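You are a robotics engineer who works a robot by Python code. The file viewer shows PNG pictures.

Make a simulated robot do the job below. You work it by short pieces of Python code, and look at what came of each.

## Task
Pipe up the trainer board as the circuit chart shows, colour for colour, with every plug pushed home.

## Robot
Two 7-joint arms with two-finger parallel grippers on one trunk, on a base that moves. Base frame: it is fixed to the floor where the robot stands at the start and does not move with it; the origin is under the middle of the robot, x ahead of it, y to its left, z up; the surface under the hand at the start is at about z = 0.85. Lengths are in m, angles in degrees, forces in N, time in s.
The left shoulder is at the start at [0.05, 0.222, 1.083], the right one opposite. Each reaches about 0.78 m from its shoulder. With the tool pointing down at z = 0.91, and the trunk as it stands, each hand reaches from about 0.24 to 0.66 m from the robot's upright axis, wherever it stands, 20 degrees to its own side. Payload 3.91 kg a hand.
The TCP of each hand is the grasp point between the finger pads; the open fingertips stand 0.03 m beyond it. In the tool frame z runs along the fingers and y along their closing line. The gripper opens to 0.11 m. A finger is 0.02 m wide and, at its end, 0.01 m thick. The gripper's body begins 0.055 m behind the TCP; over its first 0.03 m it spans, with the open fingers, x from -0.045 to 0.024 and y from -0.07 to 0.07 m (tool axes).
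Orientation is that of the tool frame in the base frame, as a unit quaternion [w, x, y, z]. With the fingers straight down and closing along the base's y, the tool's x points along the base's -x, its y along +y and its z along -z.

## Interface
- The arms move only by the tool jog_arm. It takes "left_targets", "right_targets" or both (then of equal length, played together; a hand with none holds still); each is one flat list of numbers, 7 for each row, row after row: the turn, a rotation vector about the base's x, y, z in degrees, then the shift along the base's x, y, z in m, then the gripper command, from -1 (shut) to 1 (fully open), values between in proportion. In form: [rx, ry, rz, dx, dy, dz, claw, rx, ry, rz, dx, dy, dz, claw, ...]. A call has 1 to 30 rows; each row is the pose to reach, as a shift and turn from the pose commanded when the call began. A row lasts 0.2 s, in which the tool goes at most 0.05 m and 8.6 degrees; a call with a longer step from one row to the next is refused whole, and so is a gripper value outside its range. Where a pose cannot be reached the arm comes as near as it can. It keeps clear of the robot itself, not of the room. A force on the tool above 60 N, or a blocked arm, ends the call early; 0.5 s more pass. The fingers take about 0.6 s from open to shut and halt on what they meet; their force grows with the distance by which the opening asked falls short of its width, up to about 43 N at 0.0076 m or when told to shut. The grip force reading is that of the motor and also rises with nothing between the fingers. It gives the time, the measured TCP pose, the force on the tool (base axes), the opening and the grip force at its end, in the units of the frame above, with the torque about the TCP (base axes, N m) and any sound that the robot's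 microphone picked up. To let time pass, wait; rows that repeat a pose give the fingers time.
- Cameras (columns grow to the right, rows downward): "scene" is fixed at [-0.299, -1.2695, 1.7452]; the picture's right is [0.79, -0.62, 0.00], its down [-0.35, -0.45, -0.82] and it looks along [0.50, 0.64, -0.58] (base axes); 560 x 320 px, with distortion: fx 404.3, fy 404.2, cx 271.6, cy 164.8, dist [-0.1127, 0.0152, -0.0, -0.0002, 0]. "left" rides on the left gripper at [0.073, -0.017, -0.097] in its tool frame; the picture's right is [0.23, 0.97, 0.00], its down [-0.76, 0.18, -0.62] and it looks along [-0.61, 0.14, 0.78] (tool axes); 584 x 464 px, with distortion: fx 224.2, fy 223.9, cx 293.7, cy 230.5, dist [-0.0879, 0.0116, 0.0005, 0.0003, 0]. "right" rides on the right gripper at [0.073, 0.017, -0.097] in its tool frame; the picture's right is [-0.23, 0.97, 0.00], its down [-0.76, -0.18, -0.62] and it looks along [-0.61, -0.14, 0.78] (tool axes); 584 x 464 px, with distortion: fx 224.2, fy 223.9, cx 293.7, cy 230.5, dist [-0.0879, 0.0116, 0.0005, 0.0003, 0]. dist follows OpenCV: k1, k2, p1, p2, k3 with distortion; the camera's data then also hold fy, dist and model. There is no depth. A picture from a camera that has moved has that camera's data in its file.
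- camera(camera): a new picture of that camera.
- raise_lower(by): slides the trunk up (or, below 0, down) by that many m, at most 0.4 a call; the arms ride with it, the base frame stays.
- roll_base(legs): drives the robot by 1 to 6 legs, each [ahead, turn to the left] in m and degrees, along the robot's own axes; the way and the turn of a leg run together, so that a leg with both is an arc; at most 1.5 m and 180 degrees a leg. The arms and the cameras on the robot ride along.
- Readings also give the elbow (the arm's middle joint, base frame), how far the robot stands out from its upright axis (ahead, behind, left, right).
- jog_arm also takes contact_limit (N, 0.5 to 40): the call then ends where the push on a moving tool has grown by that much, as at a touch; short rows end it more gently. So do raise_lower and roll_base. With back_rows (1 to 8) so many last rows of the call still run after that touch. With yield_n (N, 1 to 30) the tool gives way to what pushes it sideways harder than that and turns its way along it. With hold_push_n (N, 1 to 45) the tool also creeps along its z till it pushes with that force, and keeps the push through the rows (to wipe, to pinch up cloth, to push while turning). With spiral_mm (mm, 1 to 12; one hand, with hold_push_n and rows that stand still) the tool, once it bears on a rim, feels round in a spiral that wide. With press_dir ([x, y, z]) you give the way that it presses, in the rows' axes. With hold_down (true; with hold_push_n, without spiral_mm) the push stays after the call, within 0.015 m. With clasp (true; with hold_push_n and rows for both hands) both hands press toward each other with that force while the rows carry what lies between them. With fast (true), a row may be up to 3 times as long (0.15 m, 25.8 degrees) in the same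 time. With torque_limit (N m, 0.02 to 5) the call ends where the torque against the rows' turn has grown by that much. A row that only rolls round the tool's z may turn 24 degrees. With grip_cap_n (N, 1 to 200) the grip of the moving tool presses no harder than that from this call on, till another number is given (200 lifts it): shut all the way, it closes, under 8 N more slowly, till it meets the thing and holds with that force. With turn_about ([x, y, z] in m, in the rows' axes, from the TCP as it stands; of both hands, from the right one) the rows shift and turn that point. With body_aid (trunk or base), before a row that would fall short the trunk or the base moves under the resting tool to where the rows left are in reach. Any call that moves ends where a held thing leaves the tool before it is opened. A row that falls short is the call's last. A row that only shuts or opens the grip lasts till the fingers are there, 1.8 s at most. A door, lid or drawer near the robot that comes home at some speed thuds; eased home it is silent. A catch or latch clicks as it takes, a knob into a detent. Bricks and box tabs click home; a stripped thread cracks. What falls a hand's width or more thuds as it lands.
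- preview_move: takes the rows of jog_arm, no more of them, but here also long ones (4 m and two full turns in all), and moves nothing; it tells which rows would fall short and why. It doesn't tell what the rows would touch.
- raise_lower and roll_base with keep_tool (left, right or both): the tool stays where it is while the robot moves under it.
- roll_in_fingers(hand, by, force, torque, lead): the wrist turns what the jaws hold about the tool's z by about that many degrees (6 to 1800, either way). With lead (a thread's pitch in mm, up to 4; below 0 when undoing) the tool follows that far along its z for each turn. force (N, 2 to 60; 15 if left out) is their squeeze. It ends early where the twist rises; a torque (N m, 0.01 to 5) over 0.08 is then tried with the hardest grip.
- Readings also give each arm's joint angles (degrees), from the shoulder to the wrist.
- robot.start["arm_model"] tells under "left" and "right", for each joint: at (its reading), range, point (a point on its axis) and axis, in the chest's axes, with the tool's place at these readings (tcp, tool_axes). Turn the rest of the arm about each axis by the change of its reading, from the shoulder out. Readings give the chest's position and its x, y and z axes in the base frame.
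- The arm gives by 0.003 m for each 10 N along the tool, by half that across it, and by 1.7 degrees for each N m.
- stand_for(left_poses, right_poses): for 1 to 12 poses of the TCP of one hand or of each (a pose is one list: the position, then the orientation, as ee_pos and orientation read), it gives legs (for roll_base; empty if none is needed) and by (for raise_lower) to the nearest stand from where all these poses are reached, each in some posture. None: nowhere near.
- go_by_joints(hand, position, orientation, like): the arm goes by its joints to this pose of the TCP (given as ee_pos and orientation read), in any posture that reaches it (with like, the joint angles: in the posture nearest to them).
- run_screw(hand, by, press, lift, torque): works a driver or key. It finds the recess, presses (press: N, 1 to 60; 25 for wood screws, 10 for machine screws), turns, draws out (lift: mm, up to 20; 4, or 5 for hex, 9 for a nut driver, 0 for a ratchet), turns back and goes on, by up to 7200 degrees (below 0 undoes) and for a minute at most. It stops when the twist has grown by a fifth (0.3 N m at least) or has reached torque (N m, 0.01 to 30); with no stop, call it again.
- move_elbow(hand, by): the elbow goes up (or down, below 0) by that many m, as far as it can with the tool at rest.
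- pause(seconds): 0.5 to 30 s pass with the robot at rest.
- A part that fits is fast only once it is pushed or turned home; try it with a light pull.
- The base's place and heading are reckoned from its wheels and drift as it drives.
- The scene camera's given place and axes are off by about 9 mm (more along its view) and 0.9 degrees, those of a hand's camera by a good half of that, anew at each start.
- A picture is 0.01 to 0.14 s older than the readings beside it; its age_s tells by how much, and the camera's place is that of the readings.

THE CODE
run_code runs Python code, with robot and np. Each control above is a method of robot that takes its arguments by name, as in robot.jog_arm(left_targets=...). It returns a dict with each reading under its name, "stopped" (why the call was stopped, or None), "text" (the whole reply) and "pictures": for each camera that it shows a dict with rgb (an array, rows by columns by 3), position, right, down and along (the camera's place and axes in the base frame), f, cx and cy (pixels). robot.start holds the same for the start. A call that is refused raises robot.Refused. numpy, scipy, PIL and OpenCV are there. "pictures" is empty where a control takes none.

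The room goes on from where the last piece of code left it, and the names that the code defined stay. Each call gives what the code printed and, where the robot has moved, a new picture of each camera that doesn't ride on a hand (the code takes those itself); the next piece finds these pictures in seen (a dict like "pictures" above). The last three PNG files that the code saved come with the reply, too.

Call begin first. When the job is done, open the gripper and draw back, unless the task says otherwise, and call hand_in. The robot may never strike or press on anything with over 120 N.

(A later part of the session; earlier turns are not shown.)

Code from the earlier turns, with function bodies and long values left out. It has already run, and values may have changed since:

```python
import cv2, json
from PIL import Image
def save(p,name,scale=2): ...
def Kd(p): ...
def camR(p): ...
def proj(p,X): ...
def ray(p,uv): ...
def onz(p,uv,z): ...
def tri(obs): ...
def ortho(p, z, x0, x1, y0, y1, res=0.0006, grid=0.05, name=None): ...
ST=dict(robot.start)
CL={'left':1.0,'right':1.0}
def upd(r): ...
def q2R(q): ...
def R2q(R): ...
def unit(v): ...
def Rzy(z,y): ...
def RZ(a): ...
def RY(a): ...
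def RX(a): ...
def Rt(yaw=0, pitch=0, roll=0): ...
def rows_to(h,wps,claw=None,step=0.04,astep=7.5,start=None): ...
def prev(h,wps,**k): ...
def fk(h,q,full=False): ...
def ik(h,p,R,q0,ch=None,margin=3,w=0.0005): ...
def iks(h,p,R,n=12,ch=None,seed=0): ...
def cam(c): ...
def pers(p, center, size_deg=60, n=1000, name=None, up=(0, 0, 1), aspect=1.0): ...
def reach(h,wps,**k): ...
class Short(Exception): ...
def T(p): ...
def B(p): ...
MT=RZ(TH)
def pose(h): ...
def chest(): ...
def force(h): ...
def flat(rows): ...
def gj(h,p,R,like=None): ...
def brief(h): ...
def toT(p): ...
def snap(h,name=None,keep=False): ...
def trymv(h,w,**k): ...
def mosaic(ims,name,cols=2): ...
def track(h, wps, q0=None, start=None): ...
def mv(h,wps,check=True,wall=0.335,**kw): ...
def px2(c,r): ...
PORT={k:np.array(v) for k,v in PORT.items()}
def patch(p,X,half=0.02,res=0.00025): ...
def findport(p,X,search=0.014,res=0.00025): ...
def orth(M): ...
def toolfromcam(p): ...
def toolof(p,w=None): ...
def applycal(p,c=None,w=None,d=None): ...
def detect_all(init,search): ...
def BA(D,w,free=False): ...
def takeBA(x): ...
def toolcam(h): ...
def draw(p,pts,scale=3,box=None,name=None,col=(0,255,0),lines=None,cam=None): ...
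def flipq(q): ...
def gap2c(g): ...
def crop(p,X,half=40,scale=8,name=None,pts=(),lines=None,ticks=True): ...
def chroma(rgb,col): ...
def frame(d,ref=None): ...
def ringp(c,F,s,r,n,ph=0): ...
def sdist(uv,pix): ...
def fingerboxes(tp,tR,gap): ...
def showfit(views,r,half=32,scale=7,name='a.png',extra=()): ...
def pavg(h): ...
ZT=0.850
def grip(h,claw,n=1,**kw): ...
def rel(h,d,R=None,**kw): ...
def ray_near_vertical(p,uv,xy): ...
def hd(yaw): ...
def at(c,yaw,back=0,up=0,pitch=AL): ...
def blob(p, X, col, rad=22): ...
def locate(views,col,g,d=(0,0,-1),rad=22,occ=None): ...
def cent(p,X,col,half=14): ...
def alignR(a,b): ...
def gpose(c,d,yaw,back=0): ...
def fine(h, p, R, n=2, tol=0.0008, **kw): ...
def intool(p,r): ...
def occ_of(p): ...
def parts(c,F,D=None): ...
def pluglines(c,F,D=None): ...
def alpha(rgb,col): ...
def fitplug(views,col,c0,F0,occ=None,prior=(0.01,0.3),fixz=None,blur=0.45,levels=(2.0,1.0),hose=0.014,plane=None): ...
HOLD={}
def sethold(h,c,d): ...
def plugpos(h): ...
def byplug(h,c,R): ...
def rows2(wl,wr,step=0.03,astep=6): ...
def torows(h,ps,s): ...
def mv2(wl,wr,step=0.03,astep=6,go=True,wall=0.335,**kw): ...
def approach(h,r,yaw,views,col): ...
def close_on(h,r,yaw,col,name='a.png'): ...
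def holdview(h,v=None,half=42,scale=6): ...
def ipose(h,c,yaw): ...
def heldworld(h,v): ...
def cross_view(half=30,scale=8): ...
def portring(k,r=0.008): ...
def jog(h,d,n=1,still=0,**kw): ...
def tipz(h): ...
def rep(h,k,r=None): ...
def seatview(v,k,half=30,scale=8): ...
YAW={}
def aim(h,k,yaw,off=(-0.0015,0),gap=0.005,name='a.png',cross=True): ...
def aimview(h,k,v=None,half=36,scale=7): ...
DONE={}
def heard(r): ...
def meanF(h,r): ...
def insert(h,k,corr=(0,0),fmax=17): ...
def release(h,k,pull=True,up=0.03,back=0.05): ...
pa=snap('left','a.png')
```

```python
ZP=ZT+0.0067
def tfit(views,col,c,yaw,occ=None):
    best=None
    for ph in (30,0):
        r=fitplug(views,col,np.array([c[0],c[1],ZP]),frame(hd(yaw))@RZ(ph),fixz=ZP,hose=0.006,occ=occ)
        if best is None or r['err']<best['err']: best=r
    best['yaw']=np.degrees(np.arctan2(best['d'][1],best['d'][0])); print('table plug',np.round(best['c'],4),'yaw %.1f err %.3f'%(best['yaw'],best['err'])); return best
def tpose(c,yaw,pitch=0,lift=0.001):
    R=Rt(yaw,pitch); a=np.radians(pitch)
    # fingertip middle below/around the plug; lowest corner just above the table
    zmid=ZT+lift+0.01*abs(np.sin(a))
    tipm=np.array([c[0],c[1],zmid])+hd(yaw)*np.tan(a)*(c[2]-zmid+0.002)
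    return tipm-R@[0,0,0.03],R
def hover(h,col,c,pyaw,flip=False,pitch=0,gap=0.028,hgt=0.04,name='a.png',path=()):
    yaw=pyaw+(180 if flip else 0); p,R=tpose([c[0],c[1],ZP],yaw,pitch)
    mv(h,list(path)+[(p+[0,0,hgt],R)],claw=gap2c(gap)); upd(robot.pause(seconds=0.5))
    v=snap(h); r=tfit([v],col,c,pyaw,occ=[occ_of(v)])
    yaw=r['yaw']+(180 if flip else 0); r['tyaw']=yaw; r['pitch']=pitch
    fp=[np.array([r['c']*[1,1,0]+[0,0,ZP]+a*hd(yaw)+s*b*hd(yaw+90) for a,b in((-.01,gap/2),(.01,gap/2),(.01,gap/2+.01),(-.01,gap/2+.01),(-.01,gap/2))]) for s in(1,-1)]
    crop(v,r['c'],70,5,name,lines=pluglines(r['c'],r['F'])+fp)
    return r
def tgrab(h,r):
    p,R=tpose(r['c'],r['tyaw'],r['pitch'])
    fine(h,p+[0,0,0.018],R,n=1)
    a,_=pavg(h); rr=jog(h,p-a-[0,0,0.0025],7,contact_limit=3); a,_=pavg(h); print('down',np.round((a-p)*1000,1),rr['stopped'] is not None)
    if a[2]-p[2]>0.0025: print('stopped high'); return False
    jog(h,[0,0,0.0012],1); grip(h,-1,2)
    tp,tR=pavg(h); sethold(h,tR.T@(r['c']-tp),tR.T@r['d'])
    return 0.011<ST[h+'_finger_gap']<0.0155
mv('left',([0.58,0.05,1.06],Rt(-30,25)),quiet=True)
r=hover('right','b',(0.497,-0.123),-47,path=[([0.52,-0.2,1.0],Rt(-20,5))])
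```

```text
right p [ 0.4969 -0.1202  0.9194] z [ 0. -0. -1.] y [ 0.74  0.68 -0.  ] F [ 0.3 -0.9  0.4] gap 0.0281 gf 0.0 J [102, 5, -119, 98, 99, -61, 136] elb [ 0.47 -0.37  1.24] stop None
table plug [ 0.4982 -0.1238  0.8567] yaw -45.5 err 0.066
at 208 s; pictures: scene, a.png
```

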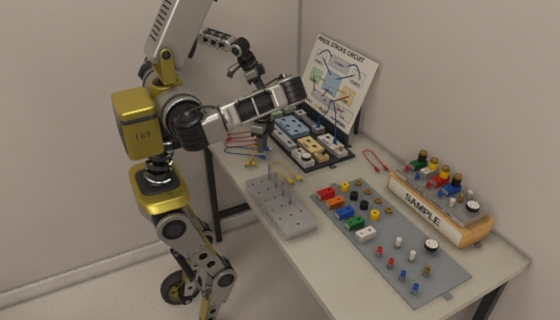

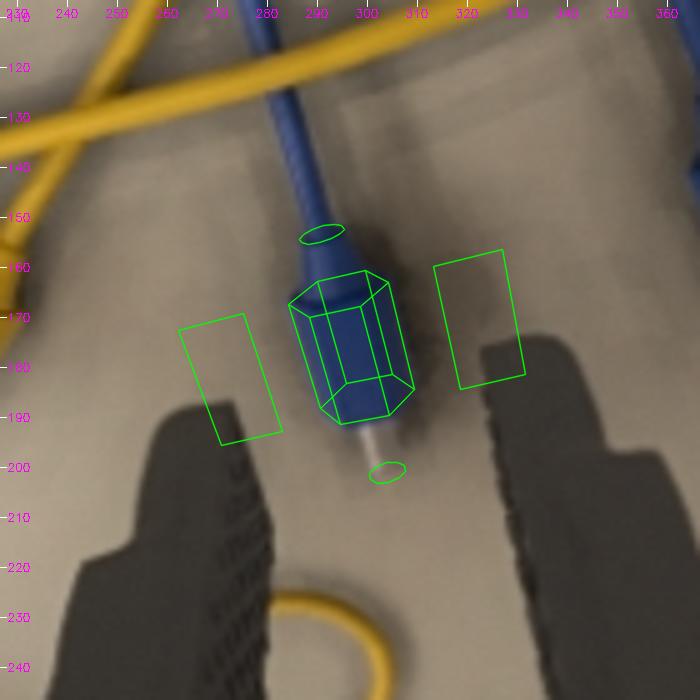

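```python
assert tgrab('right',r)
rel('right',[-0.02,0.0,0.07],step=0.015,quiet=True); p1=snap('right')
rel('right',[-0.01,0.02,0.08],step=0.015); p2=snap('right')
mosaic([p1['rgb'][:300],p2['rgb'][:300],snap('left')['rgb'][:300]],'a.png',3)
```

```text
fine err [-0.3 -1.7 -0.7] deg 0.18
down [ 0.5 -1.6 -1.3] False
right p [ 0.4978 -0.1265  0.8809] z [-0.  0. -1.] y [0.71 0.7  0.  ] F [-0.3  1.2 -0.4] gap 0.0135 gf 42.7 J [99, 4, -122, 97, 96, -58, 134] elb [ 0.47 -0.37  1.22] stop None
hold right [0.0013 0.     0.0244] alpha -90.1
right p [ 0.4678 -0.1085  1.0308] z [-0.  0. -1.] y [0.71 0.7  0.  ] F [ 0.  -0.7 -0.3] gap 0.0135 gf 42.2 J [115, 7, -108, 104, 111, -71, 136] elb [ 0.45 -0.38  1.31] stop None
at 216 s; pictures: scene, a.png
```

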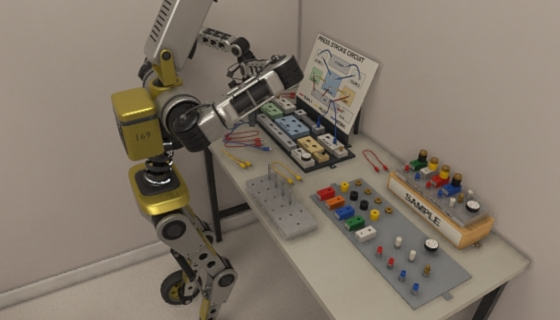

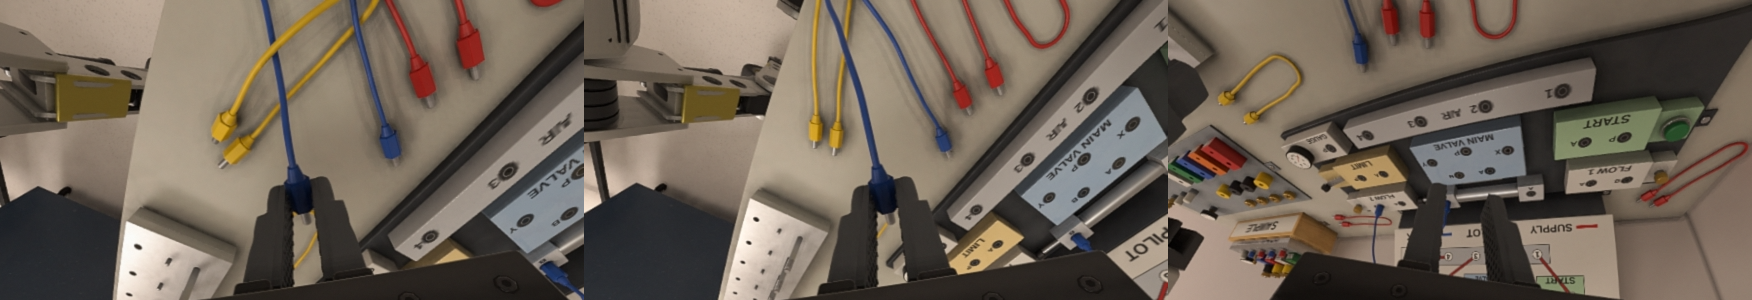

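```python
crop(snap('scene'),(240,145),40,10,'a.png')
trymv('left',([0.50,0.08,1.10],Rt(-70,10)))
snap('left','b.png');
```

```text
left p [0.498  0.0795 1.1014] z [ 0.06 -0.17 -0.98] y [ 0.94  0.35 -0.  ] F [ 0.4  0.3 -0.1] gap 0.0264 gf 0.1 J [123, 63, -109, 119, 112, -83, -16] elb [0.3  0.33 1.27] stop None
at 218 s; pictures: scene, a.png, b.png
```

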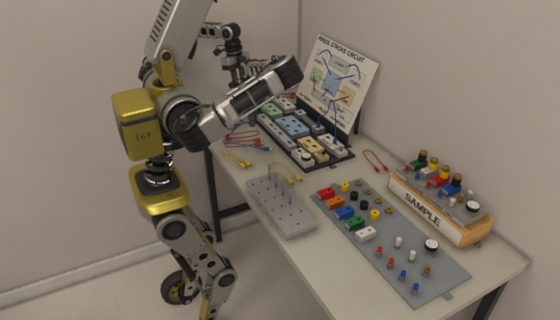

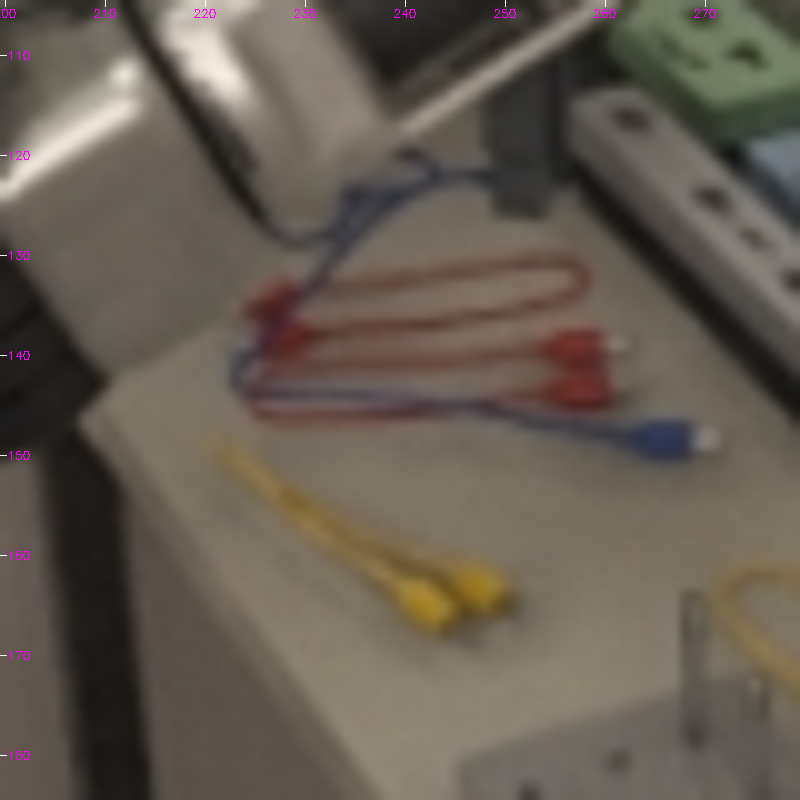

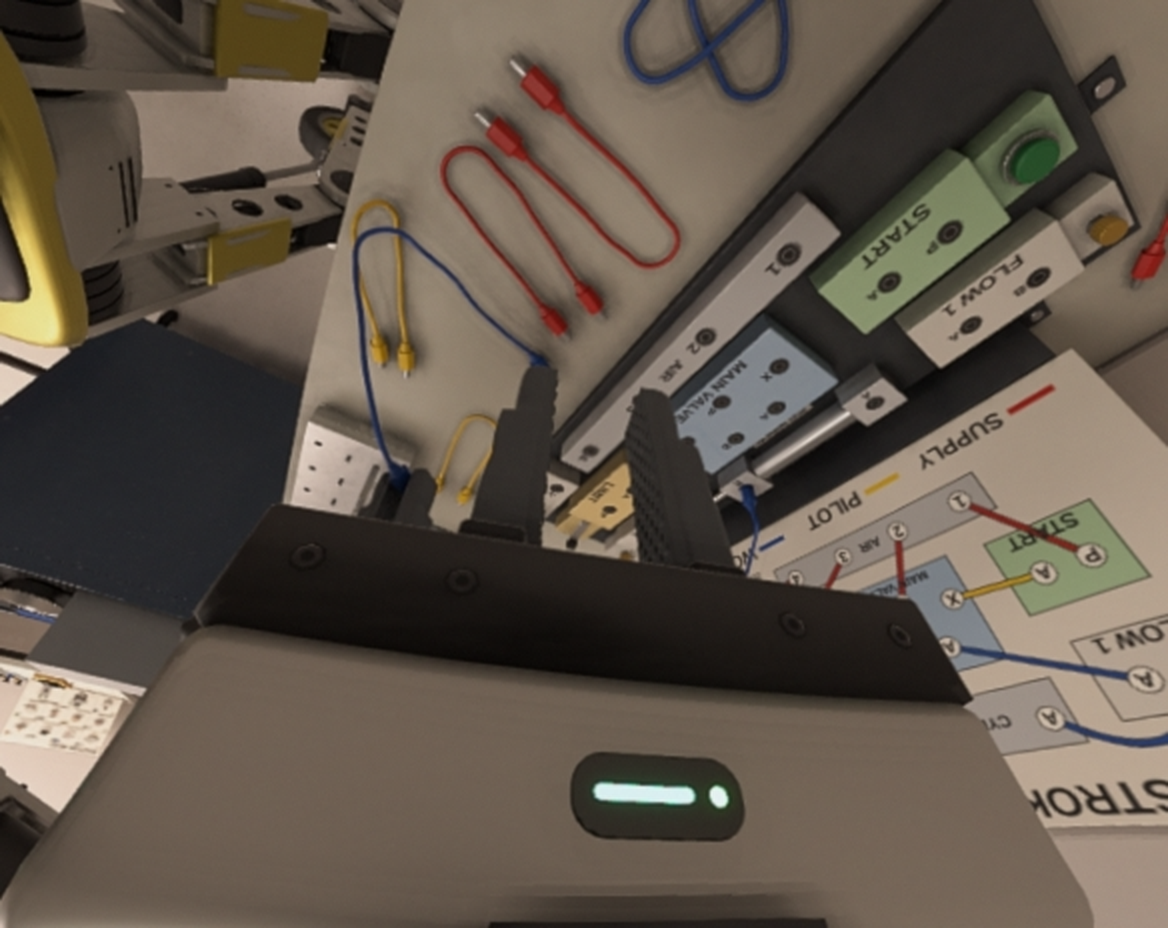

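```python
SG={'left':-1,'right':1}
def other(h): return 'left' if h=='right' else 'right'
def settle(h,g,col,rad=40,tmax=10):
    prev_=None; ok=0
    for i in range(tmax*2):
        upd(robot.pause(seconds=0.5)); v=snap(h); (x,y),s=blob(v,g,col,rad)
        A=alpha(v['rgb'],col)[max(y-9,0):y+10,max(x-12,0):x+13]; yy,xx=np.mgrid[:A.shape[0],:A.shape[1]]
        m=np.array([x+(A*xx).sum()/A.sum(),y+(A*yy).sum()/A.sum(),A.sum()/60])
        if prev_ is not None and np.abs(m-prev_).max()<0.3: ok+=1
        else: ok=0
        prev_=m
        if ok>=2: break
    print('settled after',i+1,'px',x,y,'s %.2f'%s); return v
def look2(h,g,col,yaw,yaw0=5,path=(),rad=40):
    s=SG[h]; CL[h]=gap2c(0.04)
    mv(h,list(path)+[at(g,s*35,0.10,0.005),at(g,s*yaw0,0.075,0.005,36)],quiet=True); v2=settle(h,g,col,rad)
    mv(h,[at(g,s*35,0.10,0.005),at(g,yaw,0.075,0.005)],quiet=True); upd(robot.pause(seconds=0.5)); v3=snap(h)
    r=locate([v2,v3],col,g,rad=rad); print('guess off',np.round((r['c']-g)*1000))
    return r,[v2,v3]
def take(h,g,col,yaw=None,path=(),yaw0=5,rad=40,name='a.png'):
    yaw=SG[h]*65 if yaw is None else yaw
    r,vs=look2(h,g,col,yaw,yaw0,path,rad)
    if r['err']>0.2 or np.linalg.norm(r['c']-g)>0.05:
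        mosaic([draw(v,[g,r['c']],1.3) for v in vs],name); raise Exception('poor fit')
    r2,vs=approach(h,r,yaw,vs,col)
    ims=[crop(p,r2['c'],32,6,lines=pluglines(r2['c'],r2['F'])) for p in vs]
    if r2['err']>0.2 or np.linalg.norm(r2['c']-r['c'])>0.0025:
        mosaic(ims,name,3); globals()['LAST']=(r2,vs); raise Exception('plug moved')
    im=close_on(h,r2,yaw,col); mosaic(ims+[cv2.resize(im,(384,384))],name,4)
    assert 0.012<ST[h+'_finger_gap']<0.0152
mv('left',([0.58,0.03,1.06],Rt(-40,25)),quiet=True)
mv('right',[([0.51,-0.11,1.13],Rt(-30,15)),([0.55,-0.11,1.23],Rt(-10,45)),([0.56,-0.12,1.31],Rt(10,65)),([0.57,-0.15,1.38],Rt(25,75))],step=0.02,astep=4)
g=plugpos('right')+[-0.010,0,-0.346]
take('left',g,'b')
```

```text
right p [ 0.5705 -0.148   1.3805] z [ 0.88  0.4  -0.26] y [-0.42  0.91 -0.  ] F [-0.1 -0.6 -0.1] gap 0.0135 gf 43.1 J [144, 31, -98, 112, 70, -56, 77] elb [ 0.34 -0.5   1.4 ] stop None
settled after 8 px 281 221 s 0.75
plug [ 0.5783 -0.1382  1.0223] d [ 0.014  0.018 -1.   ] tilt 1.3 err 0.091
guess off [-3.  0. -5.]
fine err [0.3 2.  3.2] deg 0.25
moved [ 0.1 -0.2  0.3] d [ 0.025  0.008 -1.   ] err 0.111 in tool [[0.005, -0.0014, 0.0289], [0.562, 0.0021, 0.8271]]
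fine err [ 0.4 -0.5  0.3] deg 0.31
left p [ 0.5741 -0.129   1.0451] z [ 0.26 -0.51 -0.82] y [0.9  0.43 0.02] F [-0.2  0.5 -0.4] gap 0.0132 gf 42.6 J [109, 34, -110, 111, 94, -41, 11] elb [0.42 0.23 1.26] stop None
hold left [0.0054 0.     0.0251] alpha 34.9
at 239 s; pictures: scene, a.png
```

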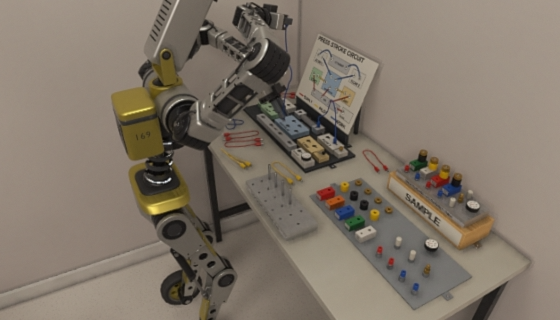

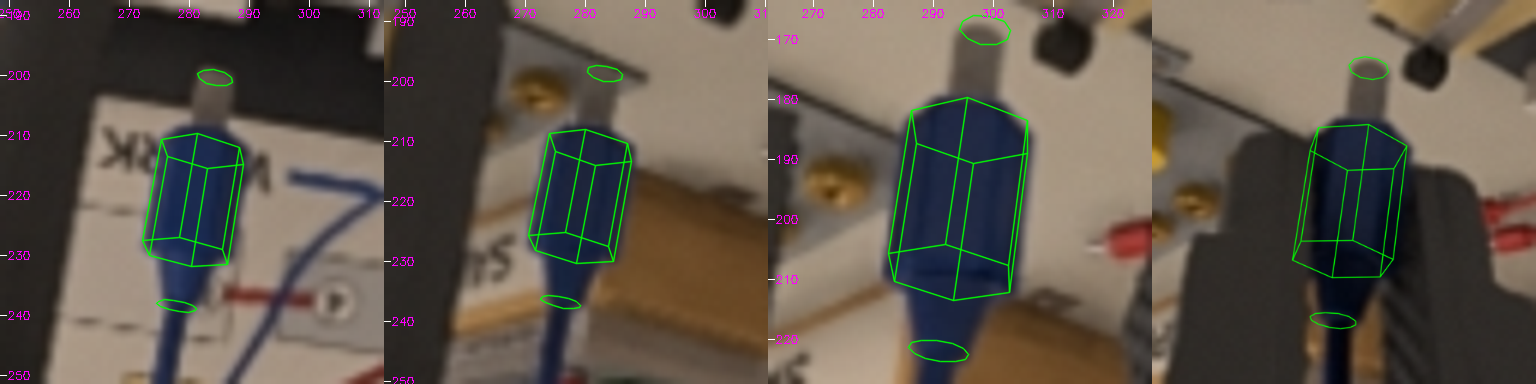

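```python
def swapR(Lh,go=True,ztop=None):
    # right holds the table grip on top, left holds the plugging grip below
    k=Lh/0.349; zt=ztop or 1.0+Lh-0.075
    cl=plugpos('left'); cr=plugpos('right')
    l1=cl+[0,0.03,0.06*k]; l2=np.array([0.58,-0.07,(l1[2]+zt)/2]); l3=np.array([0.57,-0.07,zt])
    wl=[byplug('left',l1,Rt(-70,32)),byplug('left',l2,Rt(-75,25)),byplug('left',l3,Rt(-80,22))]
    wr=[byplug('right',l1+k*np.array([0.03,-0.15,0.22]),Rt(-10,62)),byplug('right',l2+[0.02,-0.25*k-0.01*(k<0.95),0.02],Rt(-50,32)),byplug('right',l3+k*np.array([0,-0.165,-0.195]),Rt(-80,-5))]
    mv2(wl,wr,go=go)
    if not go: return
    grip('right',gap2c(0.04),2); HOLD.pop('right')
    p,R=pose('right')
    mv('right',[(p+[0,-0.06,0.02],Rt(-70,0)),([0.57,-0.33,1.08],Rt(0,20)),([0.55,-0.28,1.05],Rt(45,33))],quiet=True)
    return plugpos('left')+[0,-0.045,-(Lh-0.079)]
g=swapR(0.349)
take('right',g,'b')
```

```text
span 0.227..0.334 end 0.255; rows 24 left elbow v 0.248
left p [ 0.5677 -0.0657  1.3017] z [ 0.06 -0.37 -0.93] y [ 0.98  0.17 -0.  ] F [-0.1 -0.1  0. ] gap 0.0132 gf 43.1 J [129, 29, -92, 78, 130, -92, -24] elb [0.39 0.21 1.36] stop None
right p [ 0.5709 -0.2375  1.1019] z [-0.01  0.09 -1.  ] y [0.98 0.18 0.  ] F [-0.   0.2 -0.4] gap 0.0135 gf 43.1 J [119, 30, -110, 96, 118, -80, 140] elb [ 0.42 -0.5   1.31] stop None
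right p [ 0.5709 -0.2376  1.102 ] z [-0.01  0.09 -1.  ] y [0.98 0.18 0.  ] F [-0.7 -0.8 -0.1] gap 0.0403 gf 0.1 J [119, 30, -110, 96, 118, -80, 140] elb [ 0.42 -0.5   1.31] stop None
settled after 3 px 310 232 s 0.71
plug [ 0.5949 -0.117   1.0072] d [ 0.06   0.045 -0.997] tilt 4.3 err 0.103
guess off [26. -2.  1.]
fine err [-2.9  0.  -0. ] deg 0.29
moved [-1.  -0.2 -0.4] d [ 0.041  0.036 -0.999] err 0.129 in tool [[0.0047, -0.0015, 0.0265], [0.5886, 0.0152, 0.8083]]
fine err [ 0.5 -0.3  0.7] deg 0.34
right p [ 0.5884 -0.1276  1.0304] z [ 0.27  0.55 -0.79] y [-0.91  0.42 -0.02] F [-0.4  0.4  0.9] gap 0.0131 gf 43.0 J [104, 30, -108, 106, 89, -39, 14] elb [ 0.44 -0.5   1.25] stop None
hold right [0.0053 0.     0.0259] alpha 35.1
at 260 s; pictures: scene, a.png
```

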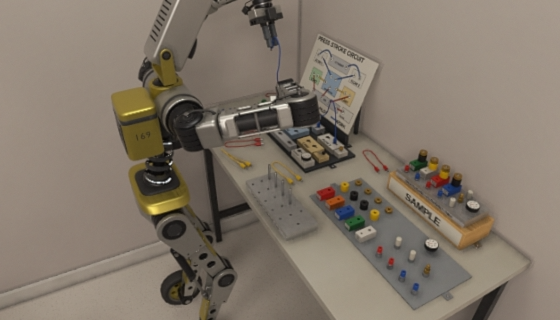

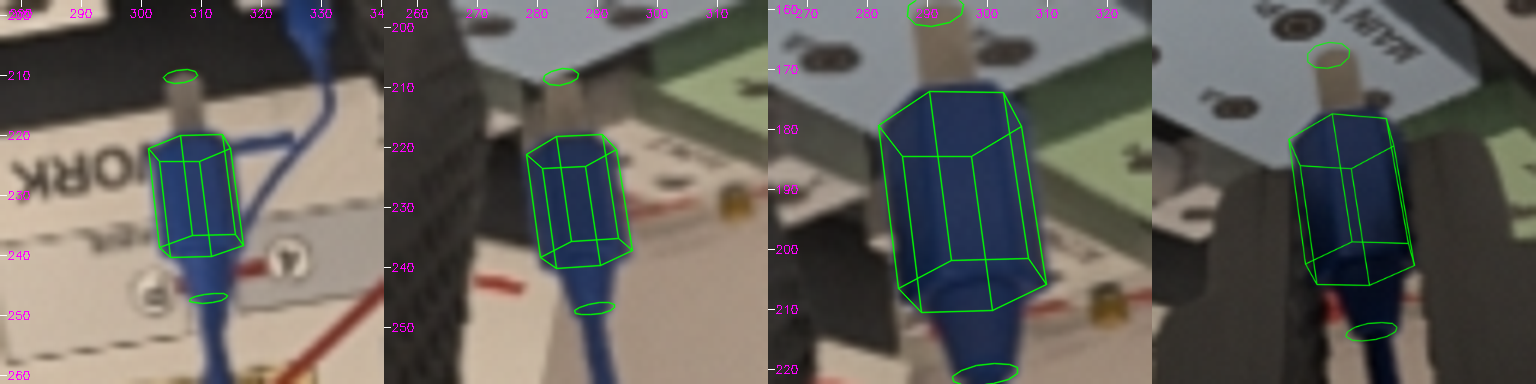

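```python
def carry(cl,cr,yl=-20,yr=15,Lh=0.349,zc=1.06,go=True):
    a=plugpos('left'); b=plugpos('right'); cl=np.array(cl,float); cr=np.array(cr,float); k=Lh/0.349
    sp=0.22 if k>0.95 else 0.195
    mid=(a[1]+b[1])/2
    wl=[ipose('left',[0.59,mid+0.08,zc+0.12*k],-62),ipose('left',[0.61,mid+sp/2,zc+0.02],-42),ipose('left',[cl[0]-0.02,cl[1],zc-0.02],yl),ipose('left',cl,yl)]
    wr=[ipose('right',[0.59,mid-0.075,zc-0.02],55),ipose('right',[0.61,mid-sp/2,zc+0.02],42),ipose('right',[cr[0]-0.02,cr[1],zc-0.02],yr),ipose('right',cr,yr)]
    return mv2(wl,wr,go=go)
carry([0.73,0.025,0.97],[0.772,-0.158,0.945],yl=-20,yr=8)
aim('right','F2A',8,off=(-0.001,-0.0007))
```

```text
span 0.188..0.249 end 0.189; rows 18 left elbow v 0.313
left p [0.7216 0.028  0.9903] z [ 0.54 -0.19 -0.82] y [0.35 0.94 0.01] F [-0.2 -0.3 -0.2] gap 0.0131 gf 43.3 J [102, 38, -116, 89, 78, -42, 39] elb [0.42 0.25 1.23] stop None
right p [ 0.7626 -0.1597  0.9696] z [ 0.57  0.07 -0.82] y [-0.14  0.99 -0.01] F [ 0.   0.5 -0.5] gap 0.0132 gf 43.2 J [96, 6, -116, 64, 75, -49, 62] elb [ 0.47 -0.38  1.22] stop None
fine err [1.  0.6 0.3] deg 0.11
tip-port mm [ 0.1 -0.3  5.3] F [ 0.1  0.7 -0.8] gap 0.0132 | None | []
at 267 s; pictures: scene, a.png
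```

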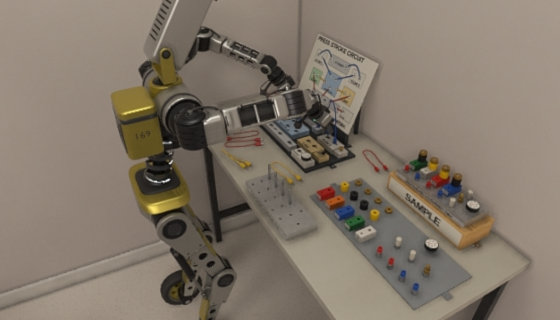

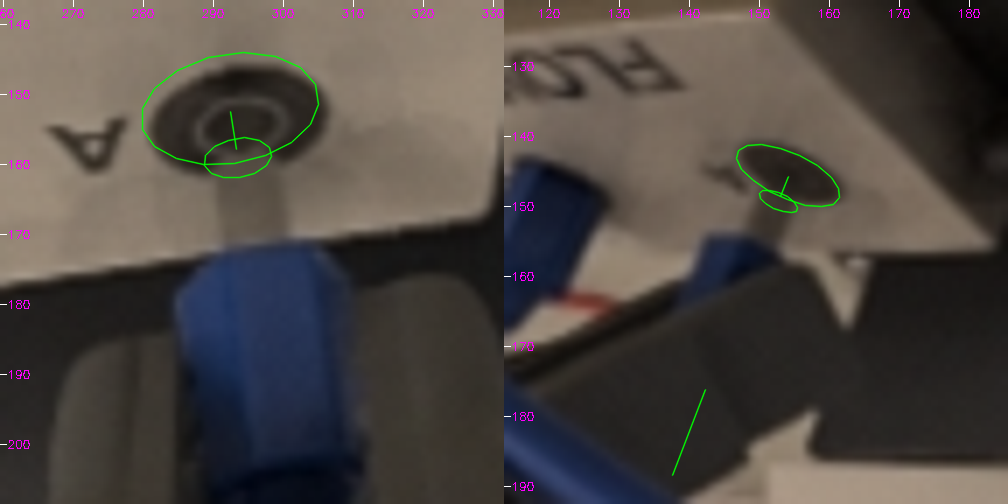

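```python
assert insert('right','F2A')
im=release('right','F2A')
rel('right',[-0.04,-0.05,0.04],quiet=True)
aim('left','MB',-15,off=(-0.001,0))
mosaic([im,snap('right')['rgb']],'b.png')
```

```text
F2A ok ['heard: snap'] e [ -0.2  -0.3 -12.1] [((-2.5), 'free'), ((-3.5), [0, -2, 4]), ((-5.8), [-1, -3, 4]), ((-6.4), [-1, -2, 6]), ((-6.3), [-2, -4, 8]), ((-7.9), [-1, -2, 10]), ((-11.0), [1, -1, 9]), ((-12.5), [-1, -3, 11]), ((-11.7), [-1, -3, 13]), ((-12.1), [0, -3, 16]), ((-12.1), [-1, -3, 19])]
pull -5.1 N: depth -12.1 -> -12.1; F now [-2.3 -2.5 -0.1]
fine err [-0.1  0.3  0.1] deg 0.34
tip-port mm [-1.   0.5  5.1] F [ 1.1 -0.4 -0.5] gap 0.0131 | None | []
at 286 s; pictures: scene, a.png, b.png
```

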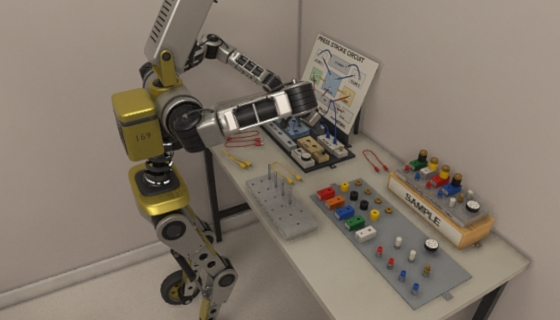

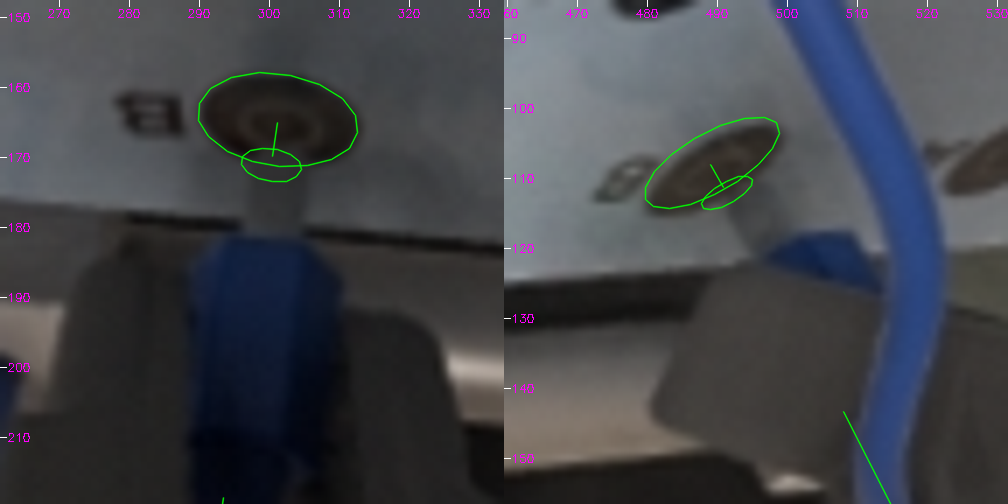

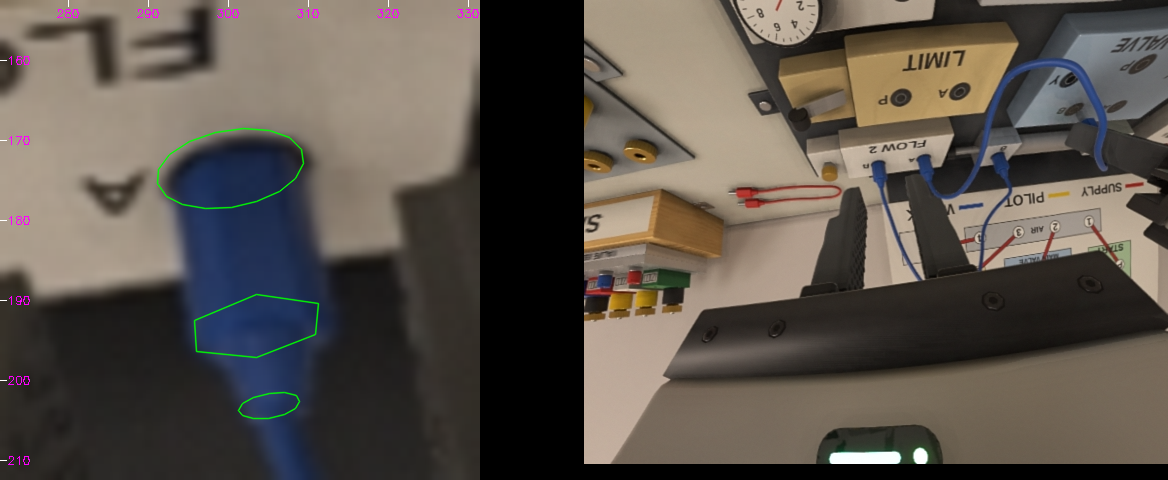

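```python
assert insert('left','MB')
im=release('left','MB',up=0.035)
rel('left',[-0.05,0.03,0.06],quiet=True)
vl=snap('left'); vr=snap('right')
mosaic([vl['rgb'][:330],vr['rgb'][:330],cv2.resize(im,(330,330))],'a.png',3)
crop(snap('scene'),(305,125),40,10,'b.png');
```

```text
MB ok ['heard: snap'] e [ -0.   -0.4 -12.2] [((-0.0), 'touch'), ((-0.5), [1, -2, 2]), ((-0.2), [1, -1, 4]), ((-4.1), [1, -2, 4]), ((-5.3), [1, -3, 4]), ((-7.2), [1, -2, 7]), ((-6.9), [0, -1, 8]), ((-8.4), [1, -1, 10]), ((-11.1), [1, -2, 9]), ((-12.2), [2, 0, 11]), ((-12.2), [-1, 1, 14]), ((-12.2), [-2, 0, 19])]
pull -2.5 N: depth -12.2 -> -12.1; F now [ 3.8 -2.5  3.4]
at 304 s; pictures: scene, a.png, b.png
```

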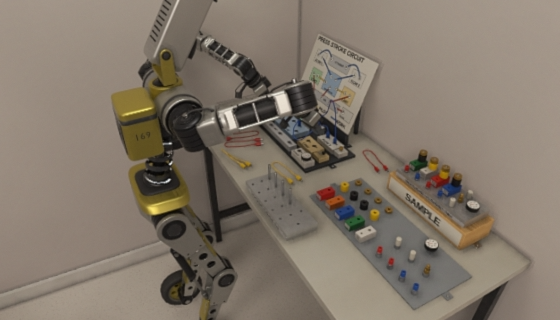

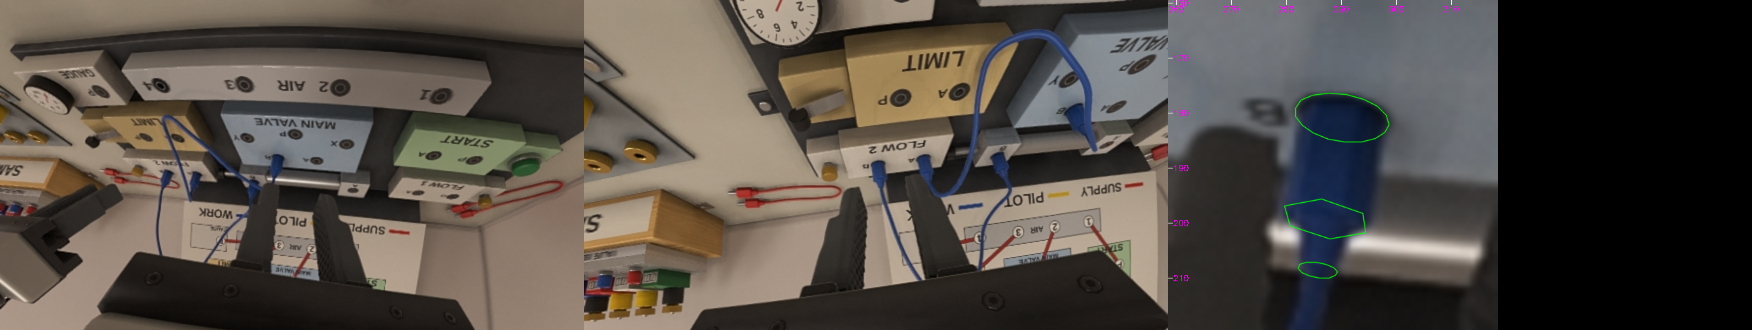

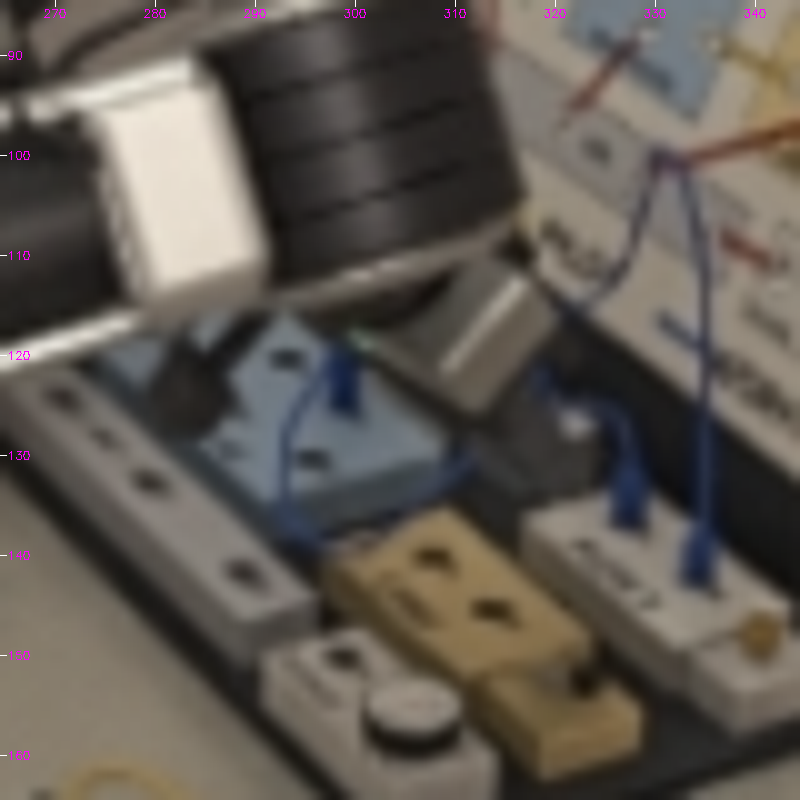

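```python
def stereo_pts(va,vb,col,box,th=0.6,vc=None):
    A=alpha(va['rgb'],col); Bm=cv2.GaussianBlur(alpha(vb['rgb'],col),(0,0),0.8)
    Cm=cv2.GaussianBlur(alpha(vc['rgb'],col),(0,0),0.8) if vc is not None else None
    g=np.stack(np.meshgrid(*[np.arange(a,b,0.002) for a,b in box],indexing='ij'),-1).reshape(-1,3)
    s=np.ones(len(g))
    for v,M in ((va,cv2.GaussianBlur(A,(0,0),0.8)),(vb,Bm),(vc,Cm)):
        if v is None: continue
        u=np.round(proj(v,g)).astype(int); ok=(u[:,0]>=0)&(u[:,0]<M.shape[1])&(u[:,1]>=0)&(u[:,1]<M.shape[0])
        m=np.zeros(len(g)); m[ok]=M[u[ok,1],u[ok,0]]; s=np.minimum(s,m)
    return g[s>th]
def plot3(X,name,x=(0.58,0.84),y=(-0.28,0.28)):
    res=0.0005; H=int((x[1]-x[0])/res); W=int((y[1]-y[0])/res); im=np.full((H,W,3),255,np.uint8)
    for k,v in PORT.items():
        c=(int((y[1]-v[1])/res),int((x[1]-v[0])/res)); cv2.circle(im,c,16,(0,0,0),1); cv2.putText(im,k,(c[0]-12,c[1]+30),0,0.45,(0,0,0),1)
    for P_ in X[np.argsort(X[:,2])]:
        t=np.clip((P_[2]-0.885)/0.12,0,1); col=cv2.applyColorMap(np.uint8([[t*255]]),cv2.COLORMAP_JET)[0,0][::-1].tolist()
        cv2.circle(im,(int((y[1]-P_[1])/res),int((x[1]-P_[0])/res)),3,col,-1)
    Image.fromarray(im).save(name)
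X=stereo_pts(vl,vr,'b',[(0.6,0.8),(-0.22,0.03),(0.886,1.0)])
plot3(X,'a.png'); i=X[:,0].argmin(); print(X[X[:,0]<X[i,0]+0.006].mean(0))
for u0 in (0.67,0.69,0.71):
    Y=X[abs(X[:,0]-u0)<0.002]; print(u0,np.round(Y[Y[:,1]>-0.095].mean(0),3),np.round(Y[Y[:,1]<-0.095].mean(0),3))
```

```text
[ 0.63843243 -0.11356757  0.91275676]
0.67 [ 0.67  -0.083  0.946] [ 0.67  -0.136  0.9  ]
0.69 [ 0.689 -0.062  0.926] [ 0.689 -0.135  0.939]
0.71 [ 0.709 -0.024  0.903] [ 0.709 -0.119  0.938]
at 304 s; pictures: a.png
```

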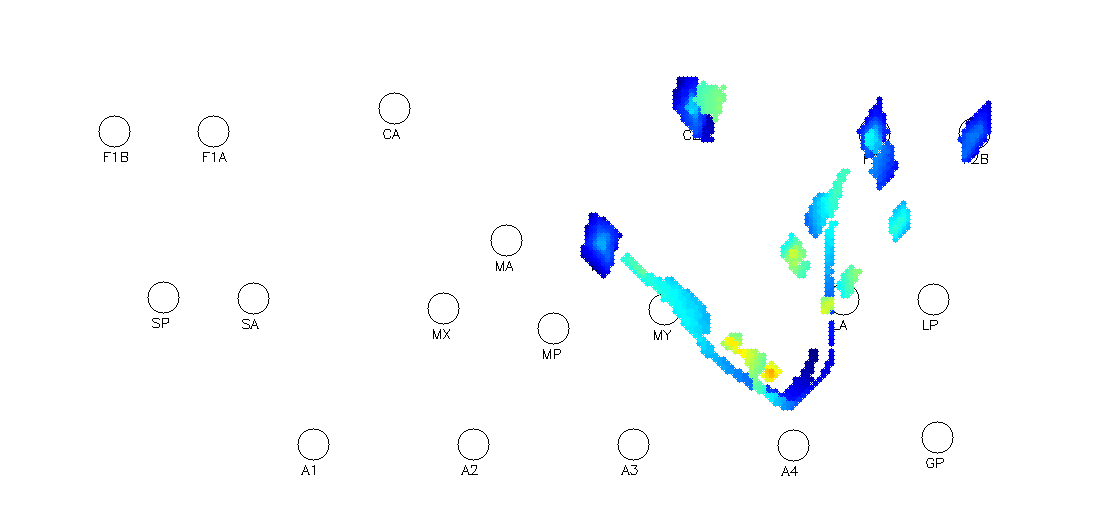

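```python
mv('left',([0.60,0.06,1.02],Rt(-35,30)),quiet=True); vl=snap('left')
mv('right',[([0.65,-0.17,1.0],Rt(40,20)),([0.645,-0.115,0.965],Rt(90,5))],claw=gap2c(0.03))
vc=snap('right')
X=stereo_pts(vl,vr,'b',[(0.6,0.8),(-0.22,0.03),(0.87,1.0)],vc=vc,th=0.5)
for v0 in (-0.08,-0.09,-0.10,-0.11,-0.12,-0.13):
    Y=X[(abs(X[:,1]-v0)<0.002)&(X[:,0]<0.69)]
    if len(Y): print(v0,np.round(Y.mean(0),3),np.round(Y.std(0),3))
mosaic([draw(vc,X[::5],1.4),draw(vl,X[::5],1.4)],'a.png')
```

```text
right p [ 0.6428 -0.1155  0.9639] z [ 0.    0.09 -1.  ] y [-1. -0. -0.] F [-0.6  0.4  0.1] gap 0.0298 gf 0.1 J [96, 3, -108, 62, 107, -73, -34] elb [ 0.48 -0.36  1.21] stop None
-0.09 [ 0.657 -0.09   0.937] [0.003 0.001 0.009]
-0.11 [ 0.64  -0.111  0.904] [0.001 0.001 0.001]
-0.12 [ 0.644 -0.121  0.898] [0.001 0.001 0.002]
at 308 s; pictures: scene, a.png
```

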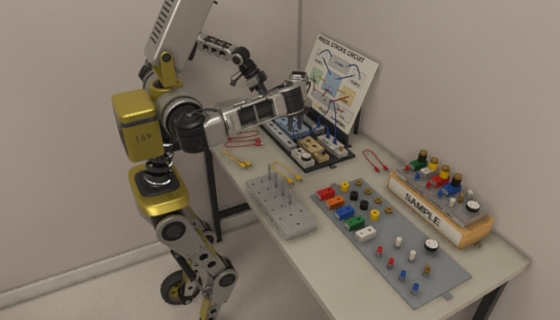

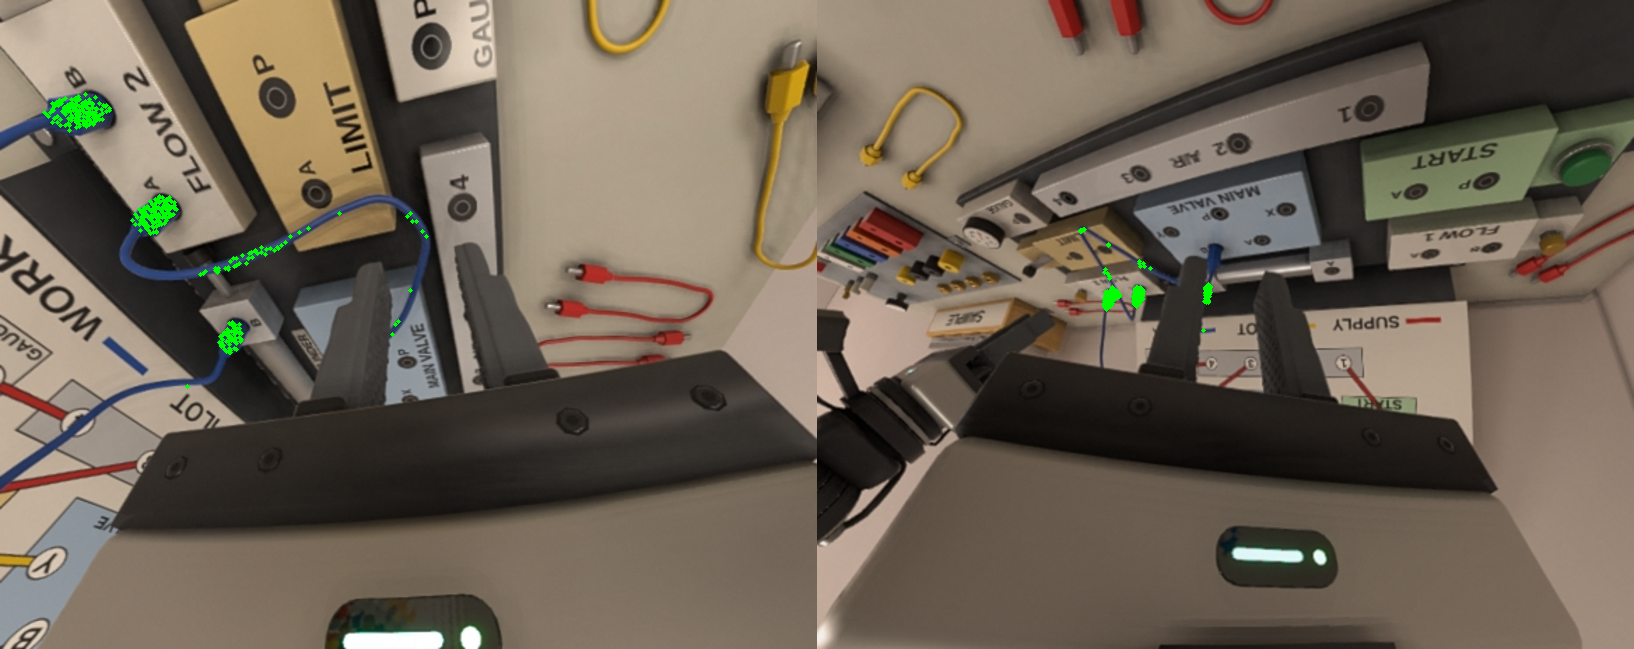

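```python
def tipat(c,R,dz=0.022): return np.array(c)-R@[0,0,dz],R
Ra=Rt(90,3)
path=[tipat([0.665,-0.108,0.965],RY(-8)@Ra),tipat([0.71,-0.097,1.005],RY(-22)@Ra),tipat([0.765,-0.082,1.01],RY(-36)@Ra),tipat([0.80,-0.072,0.99],RY(-45)@Ra)]
print(reach('right',[tipat([0.641,-0.111,0.902],Ra)]+path))
mv('right',tipat([0.641,-0.111,0.902],Ra),step=0.01,contact_limit=4)
CL['right']=gap2c(0.002); grip('right',CL['right'],3)
crop(snap('right'),(300,190),60,5,'a.png');
```

```text
(True, 'every row is in reach')
right p [ 0.644  -0.1123  0.9269] z [-0.    0.05 -1.  ] y [-1. -0.  0.] F [-0.7 -0.5 -0.2] gap 0.0298 gf 0.0 J [92, -1, -111, 58, 105, -71, -34] elb [ 0.47 -0.34  1.19] stop None
right p [ 0.6438 -0.1121  0.9269] z [ 0.    0.05 -1.  ] y [-1.  0. -0.] F [-0.4  0.1 -0.8] gap 0.0023 gf 43.5 J [92, -1, -111, 58, 105, -71, -34] elb [ 0.47 -0.34  1.19] stop None
at 311 s; pictures: scene, a.png
```

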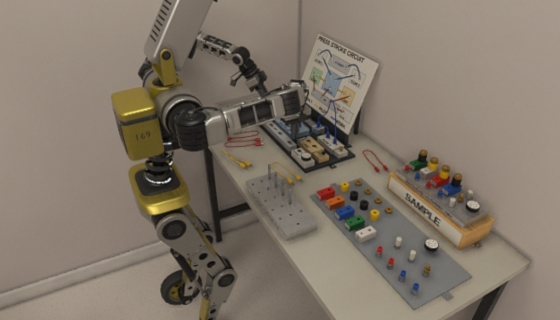

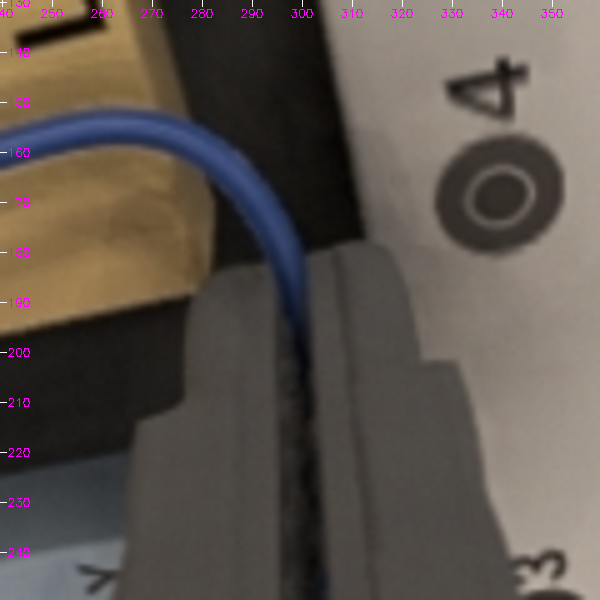

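```python
grip('right',CL['right'],2,grip_cap_n=8)
rr=mv('right',path,step=0.02,contact_limit=3)
vl=snap('left'); vr=snap('right'); mosaic([vl['rgb'][:330],vr['rgb'][:330]],'a.png')
```

```text
right p [ 0.6439 -0.1121  0.9269] z [ 0.    0.05 -1.  ] y [-1.  0. -0.] F [-0.5  0.4 -0.2] gap 0.0033 gf 8.9 J [92, -1, -111, 58, 105, -71, -34] elb [ 0.47 -0.34  1.19] stop None
right p [ 0.783  -0.0727  1.0031] z [ 0.71  0.06 -0.71] y [-0.71 -0.   -0.71] F [ 0.8 -0.3 -0.2] gap 0.0036 gf 9.1 J [98, -11, -123, 48, 76, -47, -15] elb [ 0.47 -0.29  1.22] stop None
at 320 s; pictures: scene, a.png
```

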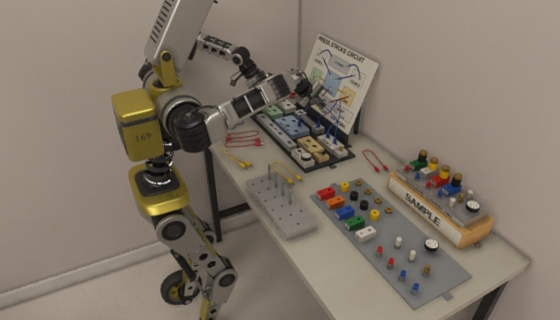

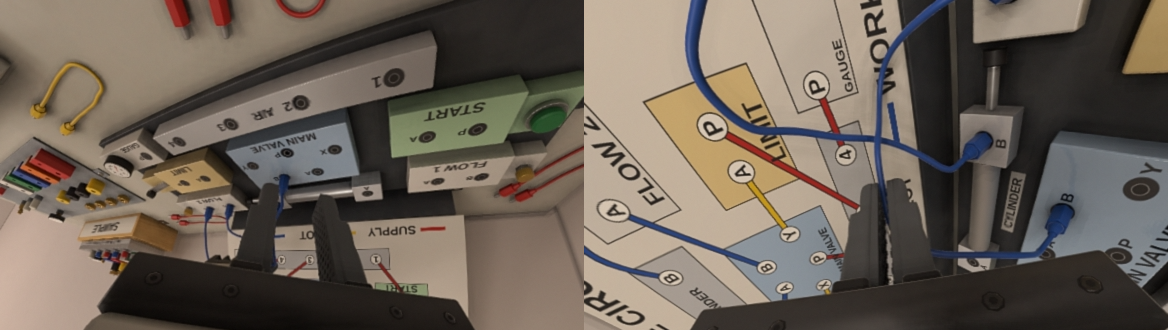

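```python
rel('right',[0.014,0,-0.015],step=0.01,contact_limit=3,quiet=True)
upd(robot.pause(seconds=3))
grip('right',gap2c(0.018),2,grip_cap_n=200)
p,R=pose('right')
mv('right',[(p-0.05*R[:,2],R),([0.68,-0.17,1.06],Rt(30,25)),([0.66,-0.22,1.04],Rt(15,25))],quiet=True)
upd(robot.pause(seconds=2))
vl=snap('left'); vr=snap('right'); mosaic([vl['rgb'][:330],vr['rgb'][:330]],'a.png')
```

```text
right p [ 0.7951 -0.0729  0.9887] z [ 0.7   0.06 -0.71] y [-0.71 -0.   -0.71] F [-0.4  0.9  0.2] gap 0.0175 gf 0.1 J [94, -14, -122, 40, 76, -46, -20] elb [ 0.46 -0.28  1.2 ] stop None
at 330 s; pictures: scene, a.png
```

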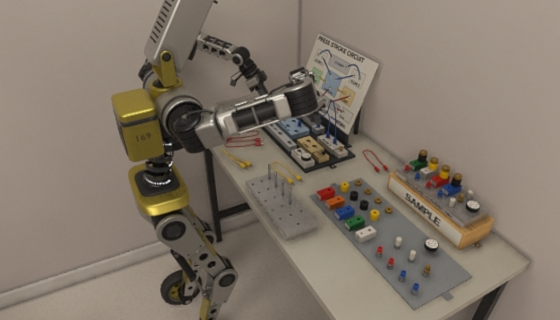

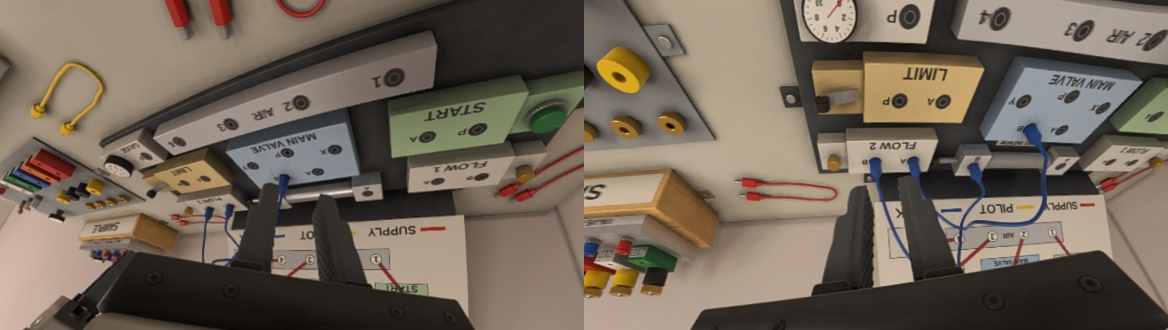

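```python
mv('right',([0.50,-0.20,1.08],Rt(90,-5)),quiet=True); va=snap('right')
mv('right',([0.47,-0.08,1.05],Rt(90,-5)),quiet=True); vb=snap('right')
mosaic([draw(va,[],1.5),draw(vb,[],1.5)],'a.png')
```

```text
at 334 s; pictures: scene, a.png
```

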